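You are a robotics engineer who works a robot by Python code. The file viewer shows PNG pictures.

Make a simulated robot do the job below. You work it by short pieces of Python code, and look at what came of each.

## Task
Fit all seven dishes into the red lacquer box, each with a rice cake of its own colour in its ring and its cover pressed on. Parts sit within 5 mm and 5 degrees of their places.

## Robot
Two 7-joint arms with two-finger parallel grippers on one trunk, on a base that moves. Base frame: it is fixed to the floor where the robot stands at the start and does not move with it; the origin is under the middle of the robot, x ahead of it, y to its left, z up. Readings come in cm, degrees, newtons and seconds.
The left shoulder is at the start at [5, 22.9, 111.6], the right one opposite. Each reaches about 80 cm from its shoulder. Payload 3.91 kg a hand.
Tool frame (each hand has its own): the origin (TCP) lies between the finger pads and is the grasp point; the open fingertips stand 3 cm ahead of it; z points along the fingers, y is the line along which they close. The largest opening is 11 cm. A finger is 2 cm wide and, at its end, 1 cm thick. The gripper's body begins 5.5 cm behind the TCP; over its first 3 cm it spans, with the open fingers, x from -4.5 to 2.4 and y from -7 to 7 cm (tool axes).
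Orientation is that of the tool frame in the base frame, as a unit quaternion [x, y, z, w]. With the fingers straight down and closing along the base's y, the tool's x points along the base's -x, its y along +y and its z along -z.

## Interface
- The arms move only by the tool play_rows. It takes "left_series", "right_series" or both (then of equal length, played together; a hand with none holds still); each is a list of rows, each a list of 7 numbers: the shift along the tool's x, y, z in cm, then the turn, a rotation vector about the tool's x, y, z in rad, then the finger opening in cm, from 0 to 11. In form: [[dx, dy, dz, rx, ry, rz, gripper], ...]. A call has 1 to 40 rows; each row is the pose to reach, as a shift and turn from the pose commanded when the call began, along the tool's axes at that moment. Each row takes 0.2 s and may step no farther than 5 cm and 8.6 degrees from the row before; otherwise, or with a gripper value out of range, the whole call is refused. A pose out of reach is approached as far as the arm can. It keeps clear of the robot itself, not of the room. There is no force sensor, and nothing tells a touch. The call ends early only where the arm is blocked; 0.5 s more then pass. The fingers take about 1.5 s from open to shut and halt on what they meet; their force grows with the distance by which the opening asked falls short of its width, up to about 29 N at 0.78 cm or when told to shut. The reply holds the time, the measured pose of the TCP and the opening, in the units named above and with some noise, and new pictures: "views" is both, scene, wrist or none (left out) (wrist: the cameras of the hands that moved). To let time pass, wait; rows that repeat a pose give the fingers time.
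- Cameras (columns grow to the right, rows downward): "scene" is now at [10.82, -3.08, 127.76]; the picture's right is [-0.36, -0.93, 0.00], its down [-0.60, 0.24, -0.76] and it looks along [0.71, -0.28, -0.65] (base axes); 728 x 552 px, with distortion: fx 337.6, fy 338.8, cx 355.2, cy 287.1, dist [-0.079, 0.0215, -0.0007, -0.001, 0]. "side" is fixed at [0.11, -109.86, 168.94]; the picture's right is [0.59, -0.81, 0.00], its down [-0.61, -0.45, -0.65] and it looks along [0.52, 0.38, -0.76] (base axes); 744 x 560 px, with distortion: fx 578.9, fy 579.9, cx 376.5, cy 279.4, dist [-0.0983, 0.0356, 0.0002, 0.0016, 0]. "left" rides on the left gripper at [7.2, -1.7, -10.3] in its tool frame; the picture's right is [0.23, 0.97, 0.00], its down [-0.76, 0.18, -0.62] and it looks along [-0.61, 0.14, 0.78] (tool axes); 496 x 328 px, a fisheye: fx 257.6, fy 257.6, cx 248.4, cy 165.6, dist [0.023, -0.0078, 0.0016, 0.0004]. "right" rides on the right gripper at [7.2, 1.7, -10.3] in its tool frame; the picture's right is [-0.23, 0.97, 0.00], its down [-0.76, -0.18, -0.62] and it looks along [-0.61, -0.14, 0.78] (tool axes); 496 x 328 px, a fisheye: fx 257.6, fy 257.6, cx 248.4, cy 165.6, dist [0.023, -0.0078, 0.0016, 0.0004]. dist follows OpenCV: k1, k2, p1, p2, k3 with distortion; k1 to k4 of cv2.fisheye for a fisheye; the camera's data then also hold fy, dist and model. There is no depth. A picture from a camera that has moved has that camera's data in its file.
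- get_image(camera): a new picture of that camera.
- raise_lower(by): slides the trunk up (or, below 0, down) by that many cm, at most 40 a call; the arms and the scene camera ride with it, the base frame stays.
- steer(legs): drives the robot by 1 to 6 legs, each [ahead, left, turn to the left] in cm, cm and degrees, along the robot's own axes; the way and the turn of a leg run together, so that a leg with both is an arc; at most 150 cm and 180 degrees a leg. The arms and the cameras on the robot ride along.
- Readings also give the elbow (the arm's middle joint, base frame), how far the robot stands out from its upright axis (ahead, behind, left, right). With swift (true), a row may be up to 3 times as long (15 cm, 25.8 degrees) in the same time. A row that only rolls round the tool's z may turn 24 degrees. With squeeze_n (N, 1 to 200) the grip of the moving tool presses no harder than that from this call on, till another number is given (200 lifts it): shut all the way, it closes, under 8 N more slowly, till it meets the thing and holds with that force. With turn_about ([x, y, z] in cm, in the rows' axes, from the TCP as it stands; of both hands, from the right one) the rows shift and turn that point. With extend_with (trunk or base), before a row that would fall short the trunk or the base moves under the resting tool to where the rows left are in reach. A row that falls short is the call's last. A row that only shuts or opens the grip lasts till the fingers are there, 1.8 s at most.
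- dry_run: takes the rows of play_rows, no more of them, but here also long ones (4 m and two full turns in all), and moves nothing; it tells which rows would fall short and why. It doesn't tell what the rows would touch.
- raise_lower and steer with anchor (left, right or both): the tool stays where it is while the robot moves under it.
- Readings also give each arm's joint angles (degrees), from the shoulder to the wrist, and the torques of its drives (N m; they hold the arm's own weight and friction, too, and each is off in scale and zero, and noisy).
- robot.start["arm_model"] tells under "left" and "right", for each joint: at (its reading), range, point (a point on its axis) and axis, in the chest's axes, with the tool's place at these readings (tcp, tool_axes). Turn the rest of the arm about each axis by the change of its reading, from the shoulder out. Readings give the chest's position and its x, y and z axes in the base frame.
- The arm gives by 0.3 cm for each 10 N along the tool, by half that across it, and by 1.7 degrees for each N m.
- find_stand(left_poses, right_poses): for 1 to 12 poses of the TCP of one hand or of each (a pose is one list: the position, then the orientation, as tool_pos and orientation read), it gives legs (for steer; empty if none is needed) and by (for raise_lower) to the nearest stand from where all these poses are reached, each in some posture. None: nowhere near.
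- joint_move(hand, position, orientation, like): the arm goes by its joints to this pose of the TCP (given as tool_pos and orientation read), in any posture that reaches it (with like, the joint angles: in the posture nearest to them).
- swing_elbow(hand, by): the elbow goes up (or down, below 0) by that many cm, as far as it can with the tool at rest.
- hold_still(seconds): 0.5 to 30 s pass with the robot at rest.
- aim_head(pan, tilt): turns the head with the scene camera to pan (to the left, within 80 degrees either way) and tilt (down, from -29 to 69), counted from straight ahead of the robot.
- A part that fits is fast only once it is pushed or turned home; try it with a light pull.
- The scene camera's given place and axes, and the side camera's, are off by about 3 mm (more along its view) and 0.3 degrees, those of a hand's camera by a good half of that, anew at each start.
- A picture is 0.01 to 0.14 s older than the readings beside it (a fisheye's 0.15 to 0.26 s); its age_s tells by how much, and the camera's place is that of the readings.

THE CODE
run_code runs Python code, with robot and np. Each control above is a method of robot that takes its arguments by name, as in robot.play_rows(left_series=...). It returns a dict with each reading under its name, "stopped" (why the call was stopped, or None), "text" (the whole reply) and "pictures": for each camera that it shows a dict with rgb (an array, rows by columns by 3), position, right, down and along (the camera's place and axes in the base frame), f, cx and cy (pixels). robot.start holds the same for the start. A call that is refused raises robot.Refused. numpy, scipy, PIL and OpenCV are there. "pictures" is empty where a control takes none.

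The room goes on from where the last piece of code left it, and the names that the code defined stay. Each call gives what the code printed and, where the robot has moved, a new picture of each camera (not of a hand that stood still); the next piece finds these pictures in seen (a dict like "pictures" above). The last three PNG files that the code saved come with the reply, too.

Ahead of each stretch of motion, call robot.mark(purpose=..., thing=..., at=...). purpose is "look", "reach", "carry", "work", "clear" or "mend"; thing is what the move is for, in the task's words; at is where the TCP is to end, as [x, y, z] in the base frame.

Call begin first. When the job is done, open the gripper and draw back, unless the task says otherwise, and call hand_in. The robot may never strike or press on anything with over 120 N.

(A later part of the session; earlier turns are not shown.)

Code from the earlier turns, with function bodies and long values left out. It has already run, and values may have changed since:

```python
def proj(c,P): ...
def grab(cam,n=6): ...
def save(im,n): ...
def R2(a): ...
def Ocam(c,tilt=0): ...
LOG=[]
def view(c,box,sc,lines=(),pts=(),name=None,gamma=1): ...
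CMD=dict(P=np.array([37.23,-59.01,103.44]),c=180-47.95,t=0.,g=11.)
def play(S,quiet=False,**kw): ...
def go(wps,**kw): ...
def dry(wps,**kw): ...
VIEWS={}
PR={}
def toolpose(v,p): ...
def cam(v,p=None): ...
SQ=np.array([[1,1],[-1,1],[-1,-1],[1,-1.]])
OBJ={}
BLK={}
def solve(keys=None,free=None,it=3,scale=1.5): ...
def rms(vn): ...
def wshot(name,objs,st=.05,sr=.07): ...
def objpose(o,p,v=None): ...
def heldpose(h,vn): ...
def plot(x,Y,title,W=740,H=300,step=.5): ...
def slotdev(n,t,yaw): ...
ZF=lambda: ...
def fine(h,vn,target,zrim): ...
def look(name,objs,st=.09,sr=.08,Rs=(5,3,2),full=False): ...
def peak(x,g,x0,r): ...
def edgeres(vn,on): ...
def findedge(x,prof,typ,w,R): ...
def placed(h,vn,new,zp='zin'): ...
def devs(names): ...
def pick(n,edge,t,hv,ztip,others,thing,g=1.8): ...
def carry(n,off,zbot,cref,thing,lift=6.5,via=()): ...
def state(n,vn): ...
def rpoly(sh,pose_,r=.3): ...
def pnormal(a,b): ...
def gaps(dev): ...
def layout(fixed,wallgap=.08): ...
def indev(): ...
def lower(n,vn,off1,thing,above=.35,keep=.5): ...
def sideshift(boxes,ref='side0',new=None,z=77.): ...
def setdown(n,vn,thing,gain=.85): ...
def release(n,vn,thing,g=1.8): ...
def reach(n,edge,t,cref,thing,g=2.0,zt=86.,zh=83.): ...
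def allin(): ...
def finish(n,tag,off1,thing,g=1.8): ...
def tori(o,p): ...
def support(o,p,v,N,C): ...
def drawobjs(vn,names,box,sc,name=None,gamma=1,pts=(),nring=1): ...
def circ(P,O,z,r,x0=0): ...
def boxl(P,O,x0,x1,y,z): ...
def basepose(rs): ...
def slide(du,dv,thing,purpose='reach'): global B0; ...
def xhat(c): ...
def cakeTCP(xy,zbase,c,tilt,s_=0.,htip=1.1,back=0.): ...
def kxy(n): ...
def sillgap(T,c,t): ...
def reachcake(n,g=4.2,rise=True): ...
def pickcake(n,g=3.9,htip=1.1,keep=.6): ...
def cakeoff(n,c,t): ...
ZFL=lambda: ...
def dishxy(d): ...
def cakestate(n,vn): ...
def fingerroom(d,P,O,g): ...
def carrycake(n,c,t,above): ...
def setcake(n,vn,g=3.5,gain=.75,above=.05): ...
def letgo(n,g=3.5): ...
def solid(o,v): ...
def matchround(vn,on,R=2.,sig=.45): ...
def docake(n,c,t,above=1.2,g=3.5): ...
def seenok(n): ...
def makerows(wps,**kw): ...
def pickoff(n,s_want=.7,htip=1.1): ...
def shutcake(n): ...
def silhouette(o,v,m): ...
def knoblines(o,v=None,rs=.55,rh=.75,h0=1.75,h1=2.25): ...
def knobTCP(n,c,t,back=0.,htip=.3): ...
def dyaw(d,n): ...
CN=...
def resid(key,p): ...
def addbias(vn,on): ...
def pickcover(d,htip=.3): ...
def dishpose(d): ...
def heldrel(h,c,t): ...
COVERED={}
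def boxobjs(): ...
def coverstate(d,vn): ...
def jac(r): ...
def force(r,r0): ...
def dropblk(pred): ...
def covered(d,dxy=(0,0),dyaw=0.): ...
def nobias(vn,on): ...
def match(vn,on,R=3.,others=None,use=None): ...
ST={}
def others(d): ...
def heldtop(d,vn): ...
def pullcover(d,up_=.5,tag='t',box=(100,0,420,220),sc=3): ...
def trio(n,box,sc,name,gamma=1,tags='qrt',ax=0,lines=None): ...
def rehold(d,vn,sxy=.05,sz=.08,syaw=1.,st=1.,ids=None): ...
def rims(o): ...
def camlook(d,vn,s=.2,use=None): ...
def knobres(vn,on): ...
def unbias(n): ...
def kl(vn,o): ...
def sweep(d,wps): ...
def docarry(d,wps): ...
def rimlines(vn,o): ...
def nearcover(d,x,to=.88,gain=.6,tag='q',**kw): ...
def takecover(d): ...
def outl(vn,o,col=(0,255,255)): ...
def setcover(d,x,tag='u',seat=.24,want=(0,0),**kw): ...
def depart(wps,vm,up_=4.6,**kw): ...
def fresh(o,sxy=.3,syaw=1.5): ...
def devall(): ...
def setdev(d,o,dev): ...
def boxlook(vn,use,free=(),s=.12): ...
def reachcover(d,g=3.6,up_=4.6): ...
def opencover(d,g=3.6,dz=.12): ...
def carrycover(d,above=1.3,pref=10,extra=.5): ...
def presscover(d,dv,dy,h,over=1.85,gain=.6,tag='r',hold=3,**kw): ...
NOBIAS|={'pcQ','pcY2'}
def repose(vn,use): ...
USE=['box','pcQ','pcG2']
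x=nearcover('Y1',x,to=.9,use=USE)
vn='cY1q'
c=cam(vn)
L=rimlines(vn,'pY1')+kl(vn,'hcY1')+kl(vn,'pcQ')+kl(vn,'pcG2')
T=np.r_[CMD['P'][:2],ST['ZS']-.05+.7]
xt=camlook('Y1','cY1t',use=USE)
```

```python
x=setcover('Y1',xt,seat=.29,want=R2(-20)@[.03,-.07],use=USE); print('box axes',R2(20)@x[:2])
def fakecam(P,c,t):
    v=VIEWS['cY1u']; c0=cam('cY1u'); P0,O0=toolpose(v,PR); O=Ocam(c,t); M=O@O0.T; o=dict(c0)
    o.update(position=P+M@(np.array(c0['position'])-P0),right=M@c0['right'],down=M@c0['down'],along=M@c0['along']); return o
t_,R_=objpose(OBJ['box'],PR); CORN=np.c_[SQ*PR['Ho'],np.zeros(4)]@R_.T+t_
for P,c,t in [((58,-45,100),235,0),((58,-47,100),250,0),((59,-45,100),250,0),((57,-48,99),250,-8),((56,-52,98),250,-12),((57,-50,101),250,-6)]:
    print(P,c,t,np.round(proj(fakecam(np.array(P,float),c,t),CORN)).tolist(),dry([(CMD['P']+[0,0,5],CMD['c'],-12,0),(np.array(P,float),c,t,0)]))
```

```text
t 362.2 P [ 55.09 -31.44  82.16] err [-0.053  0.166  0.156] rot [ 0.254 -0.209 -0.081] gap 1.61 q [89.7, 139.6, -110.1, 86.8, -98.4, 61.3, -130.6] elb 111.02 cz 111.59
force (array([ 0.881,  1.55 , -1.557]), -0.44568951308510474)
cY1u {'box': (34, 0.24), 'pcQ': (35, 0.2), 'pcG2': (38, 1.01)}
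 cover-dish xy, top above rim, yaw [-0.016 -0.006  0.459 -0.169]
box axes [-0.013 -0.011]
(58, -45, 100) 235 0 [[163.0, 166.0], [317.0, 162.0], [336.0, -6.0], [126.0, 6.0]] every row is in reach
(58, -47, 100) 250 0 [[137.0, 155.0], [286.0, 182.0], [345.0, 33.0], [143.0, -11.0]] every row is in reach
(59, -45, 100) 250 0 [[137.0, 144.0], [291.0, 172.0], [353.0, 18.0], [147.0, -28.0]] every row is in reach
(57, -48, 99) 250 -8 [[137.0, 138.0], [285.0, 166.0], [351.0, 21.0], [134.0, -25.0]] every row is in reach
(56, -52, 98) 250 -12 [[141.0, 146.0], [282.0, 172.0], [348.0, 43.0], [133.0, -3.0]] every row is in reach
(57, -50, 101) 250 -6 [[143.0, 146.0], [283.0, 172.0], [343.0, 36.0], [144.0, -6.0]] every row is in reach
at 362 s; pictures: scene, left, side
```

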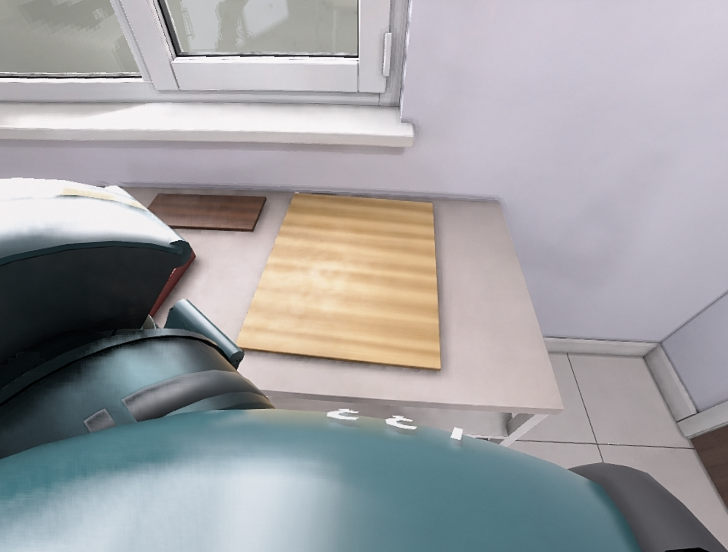

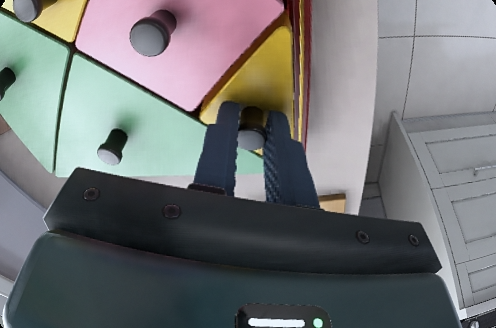

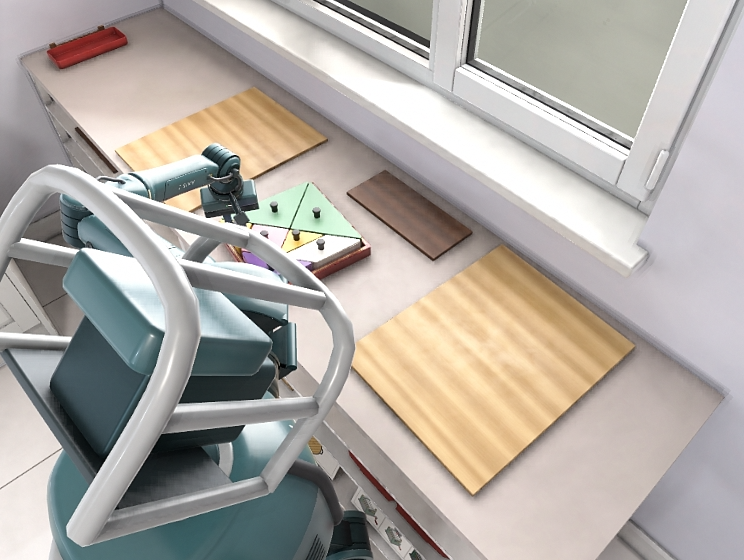

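```python
T=CMD['P']+np.r_[R2(-20)@[.02,-.03],-.16]
play([np.r_[T,CMD['c'],-12,0]]*2); print('force',force(LOG[-1],ST['r0'])[:2]); x=camlook('Y1','cY1w',use=USE)
assert x[2]<.42 and np.linalg.norm(x[:2])<.25 and force(LOG[-1],ST['r0'])[1]>-6
covered('Y1',x[:2],x[3]); opencover('Y1',dz=.2)
END=np.array([56.5,-47.5,101.5])
S=depart([(END,238,0,9.)],[3.2],up_=5.,soft=2)
S[:,5]=np.where(S[:,2]>CMD['P'][2]+6,9.,CMD['g'])
robot.mark(purpose='clear',thing='red lacquer box',at=[float(v) for v in END]); play(S)
print(np.round(proj(fakecam(END,238,0),CORN)))
wshot('fin',boxobjs(),.15,.12); view(VIEWS['fin'],(100,0,380,200),5,name='a.png');
```

```text
t 362.7 P [ 55.1  -31.39  82.13] err [-0.052  0.251  0.286] rot [ 0.254 -0.209 -0.081] gap 1.61 q [89.7, 139.5, -110.3, 86.7, -98.5, 61.2, -130.6] elb 111.1 cz 111.59
force (array([ 0.028,  0.116, -0.324]), -0.2685811509104108)
cY1w {'box': (34, 0.15), 'pcQ': (35, 0.15), 'pcG2': (39, 1.08)}
 cover-dish xy, top above rim, yaw [-0.009  0.003  0.292 -0.089]
t 363.3 P [ 55.04 -31.49  82.07] err [-0.112  0.151  0.026] rot [ 0.254 -0.209 -0.081] gap 3.63 q [89.6, 139.6, -110.1, 86.8, -98.4, 61.3, -130.6] elb 111.29 cz 111.59
first sideways row [0.    0.    3.519] [ 0.041 -0.477  5.174]
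t 366.2 P [ 56.42 -47.33 101.58] err [-0.08  0.17  0.08] rot [ 0.467 -0.134 -0.102] gap 8.98 q [73.3, 136.2, -71.8, 104.2, -77.1, 93.2, -104.2] elb 118.44 cz 111.69
[[159. 170.]
 [304. 172.]
 [328.  18.]
 [131.  19.]]
at 366 s; pictures: scene, left, side, a.png
```

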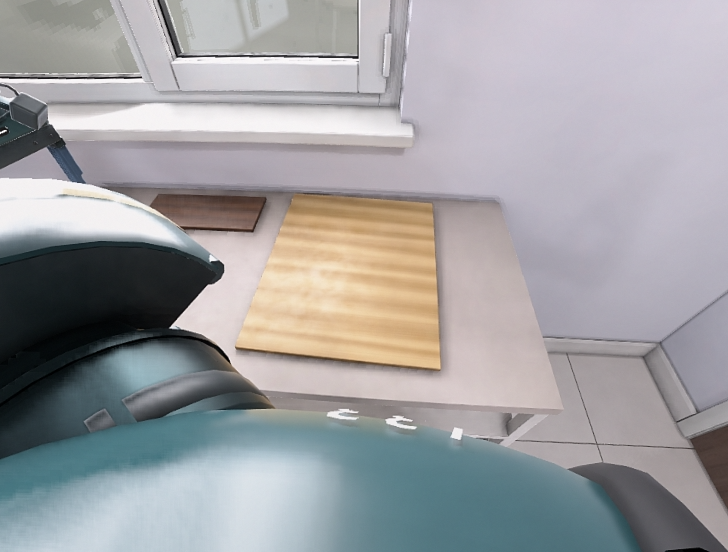

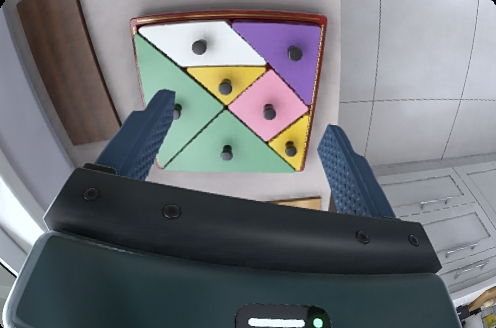

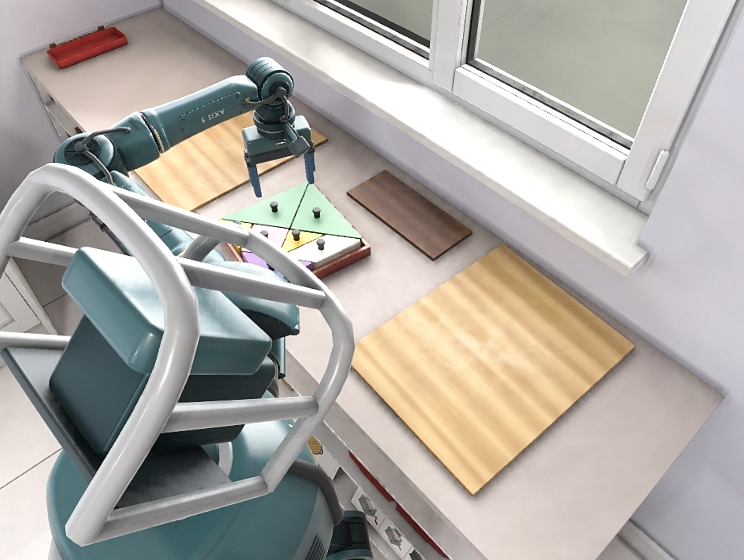

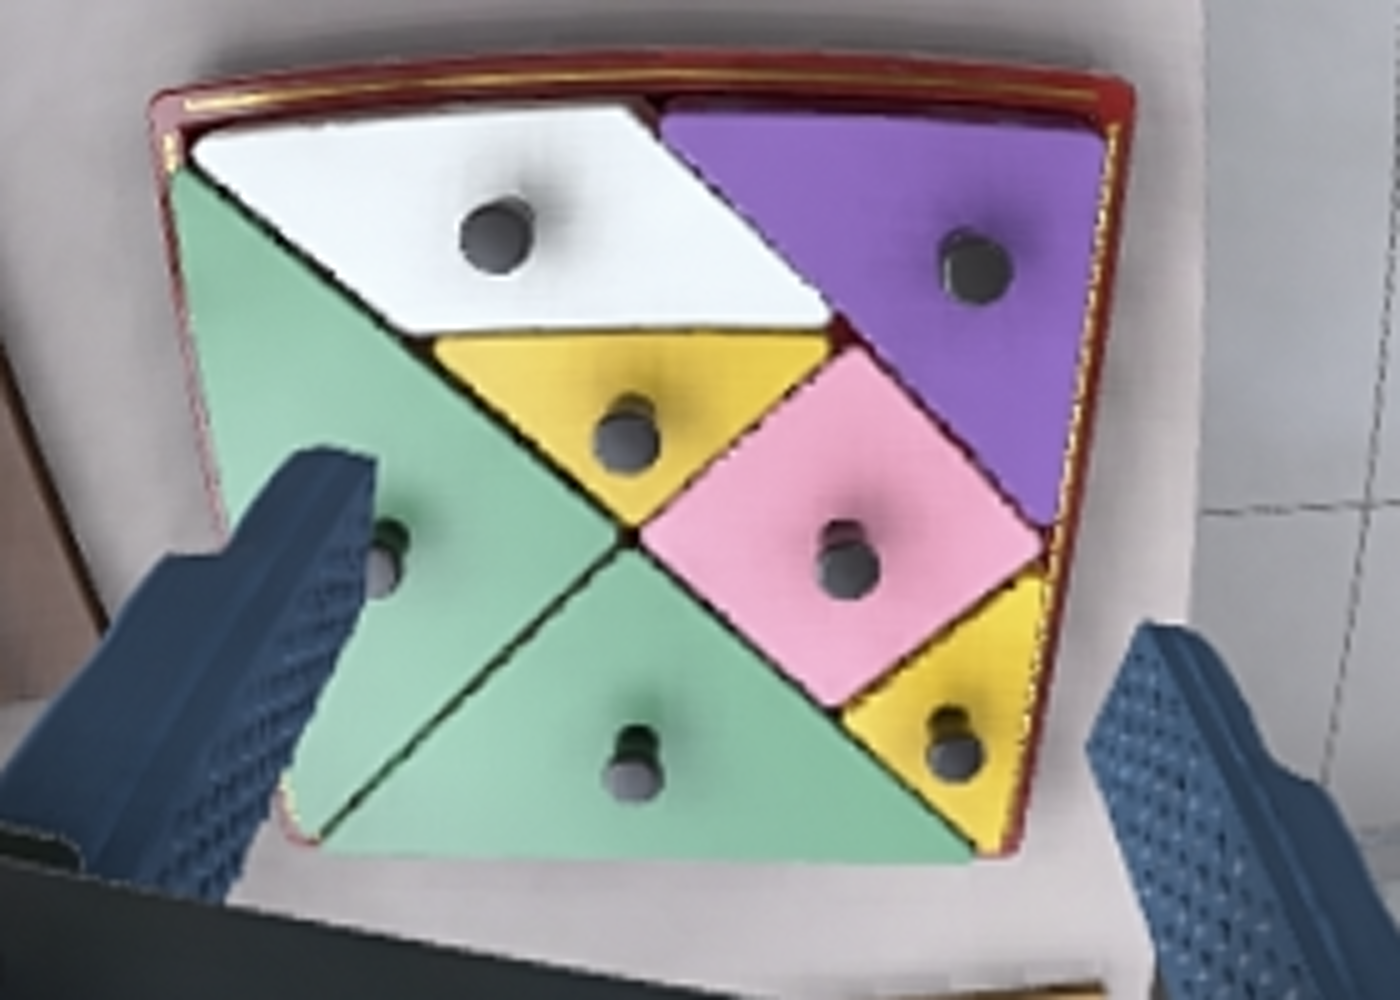

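```python
vn='fin'; NOBIAS|=set(COVERED.values())
repose(vn,['box']+list(COVERED.values()))
for o in COVERED.values(): fresh(o,.25,1.5)
for R in (1.5,1.2):
    for o in COVERED.values(): match(vn,o,R)
    solve([k for k in BLK if k[0]==vn and k[1] in COVERED.values()],lambda n:n.startswith('pc'),2)
devall(); print({o:[k.tolist() for k in knobres(vn,o)] for o in COVERED.values()})
view(cam(vn),(110,0,350,190),5.5,lines=sum([kl(vn,o) for o in COVERED.values()],[]),name='a.png')
sd=grab('side',4)
print('case, plank, cover board corner, box corner',sideshift([(40,20,135,75),(420,215,478,265),(440,470,500,500),(600,325,645,370),(340,240,378,275)],'side0',sd))
save(np.concatenate([view(VIEWS['side0'],(0,0,744,520),1.5),view(sd,(0,0,744,520),1.5)]),'b.png')
view(sd,(215,170,385,290),8,name='c.png');
```

```text
fin box {1: (12, 0.21), 2: (24, 0.05), 9: (20, -0.33), 11: (7, -1.29)}
fin pcM {0: (11, -1.32), 1: (11, 0.5), 2: (6, 1.5)}
fin pcP {0: (6, 0.16), 1: (10, -0.56), 2: (7, -0.25), 3: (10, -0.17)}
fin pcG1 {0: (10, -1.25), 1: (7, 0.51), 2: (11, -0.13)}
fin pcG2 {0: (11, -0.34), 1: (18, -0.28), 2: (12, -0.68)}
fin pcY2 {0: (6, 0.73), 1: (10, 0.13), 2: (6, -0.79)}
fin pcQ {0: (5, 0.04), 1: (6, -0.64), 2: (6, -0.58), 3: (6, -0.0)}
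fin pcY1 {0: (4, 0.03), 1: (7, 0.9), 2: (5, 0.34)}
v_fin.x=-0.07(0.05)  v_fin.rx=0.04(0.10)  v_fin.y=-0.14(0.04)  v_fin.ry=-0.05(0.10)  v_fin.z=-0.15(0.04)  v_fin.rz=0.05(0.06)
G1 pcG1 [ 0.172 -0.073 -0.162] sd [np.float64(0.05), np.float64(0.04), np.float64(0.27)]
G2 pcG2 [0.168 0.068 0.275] sd [np.float64(0.07), np.float64(0.05), np.float64(0.4)]
Y1 pcY1 [-0.12   0.099 -0.732] sd [np.float64(0.03), np.float64(0.06), np.float64(0.58)]
Q pcQ [ 0.143 -0.074 -0.122] sd [np.float64(0.03), np.float64(0.03), np.float64(0.58)]
Y2 pcY2 [-0.141 -0.029  0.17 ] sd [np.float64(0.04), np.float64(0.03), np.float64(0.53)]
P pcP [ 0.102 -0.14   0.344] sd [np.float64(0.04), np.float64(0.04), np.float64(0.27)]
M pcM [-0.007  0.039  1.084] sd [np.float64(0.05), np.float64(0.06), np.float64(0.43)]
{'pcM': [[0.06, 0.06], [-0.03, -0.05]], 'pcP': [[0.06, 0.06], [-0.04, -0.05]], 'pcG1': [[0.02, 0.06], [0.09, 0.11]], 'pcG2': [[0.05, 0.04], [-0.17, 0.09]], 'pcY2': [[0.11, -0.18], [-0.12, 0.06]], 'pcQ': [[0.0, -0.01], [-0.04, -0.01]], 'pcY1': [[0.02, -0.1], [-0.07, 0.11]]}
case, plank, cover board corner, box corner [([0.071, -0.189], 0.749), ([-0.049, -0.01], 0.828), ([-0.028, -0.032], 0.717), ([0.001, -0.012], 0.927), ([0.097, -0.003], 0.767)]
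at 366 s; pictures: a.png, b.png, c.png
```

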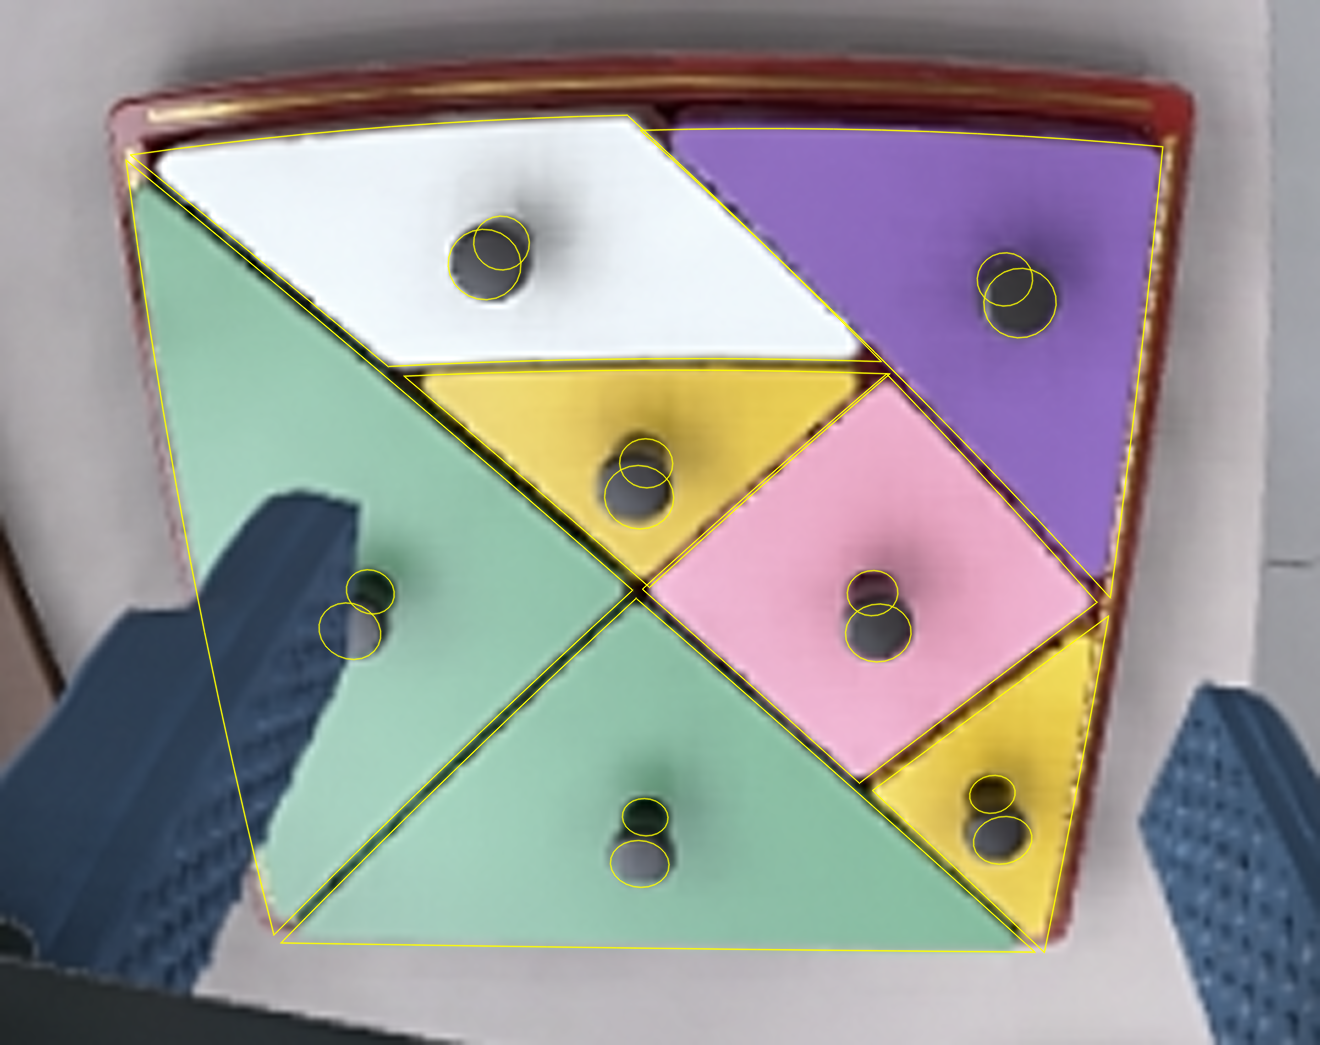

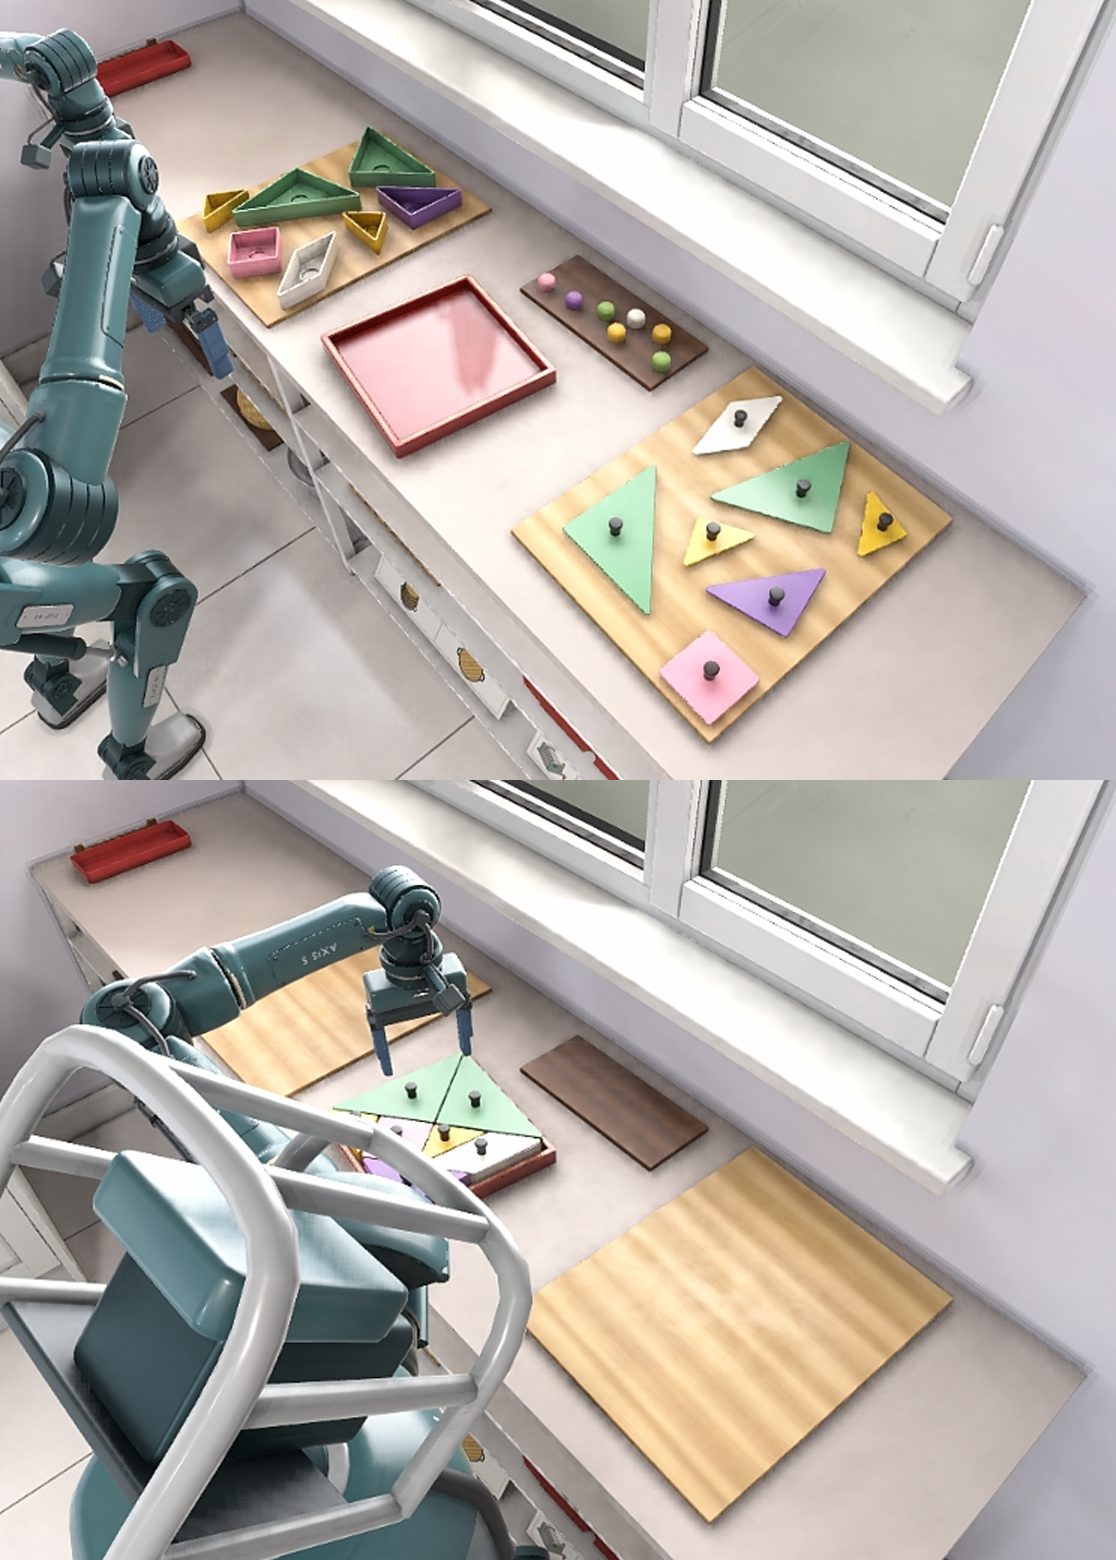

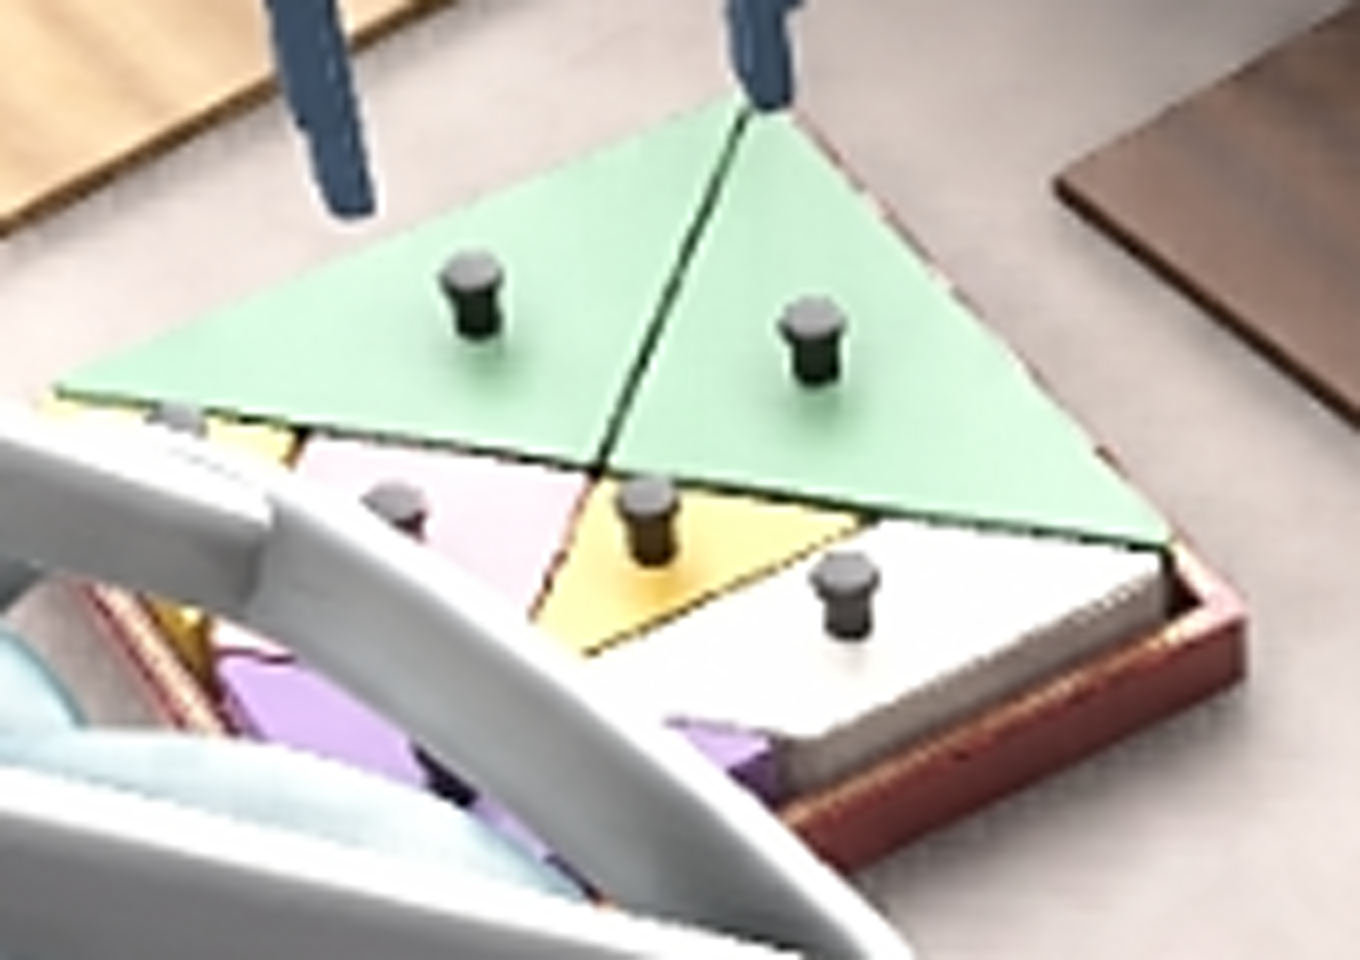

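Request:
hand_in()

```text
Handed in.
```

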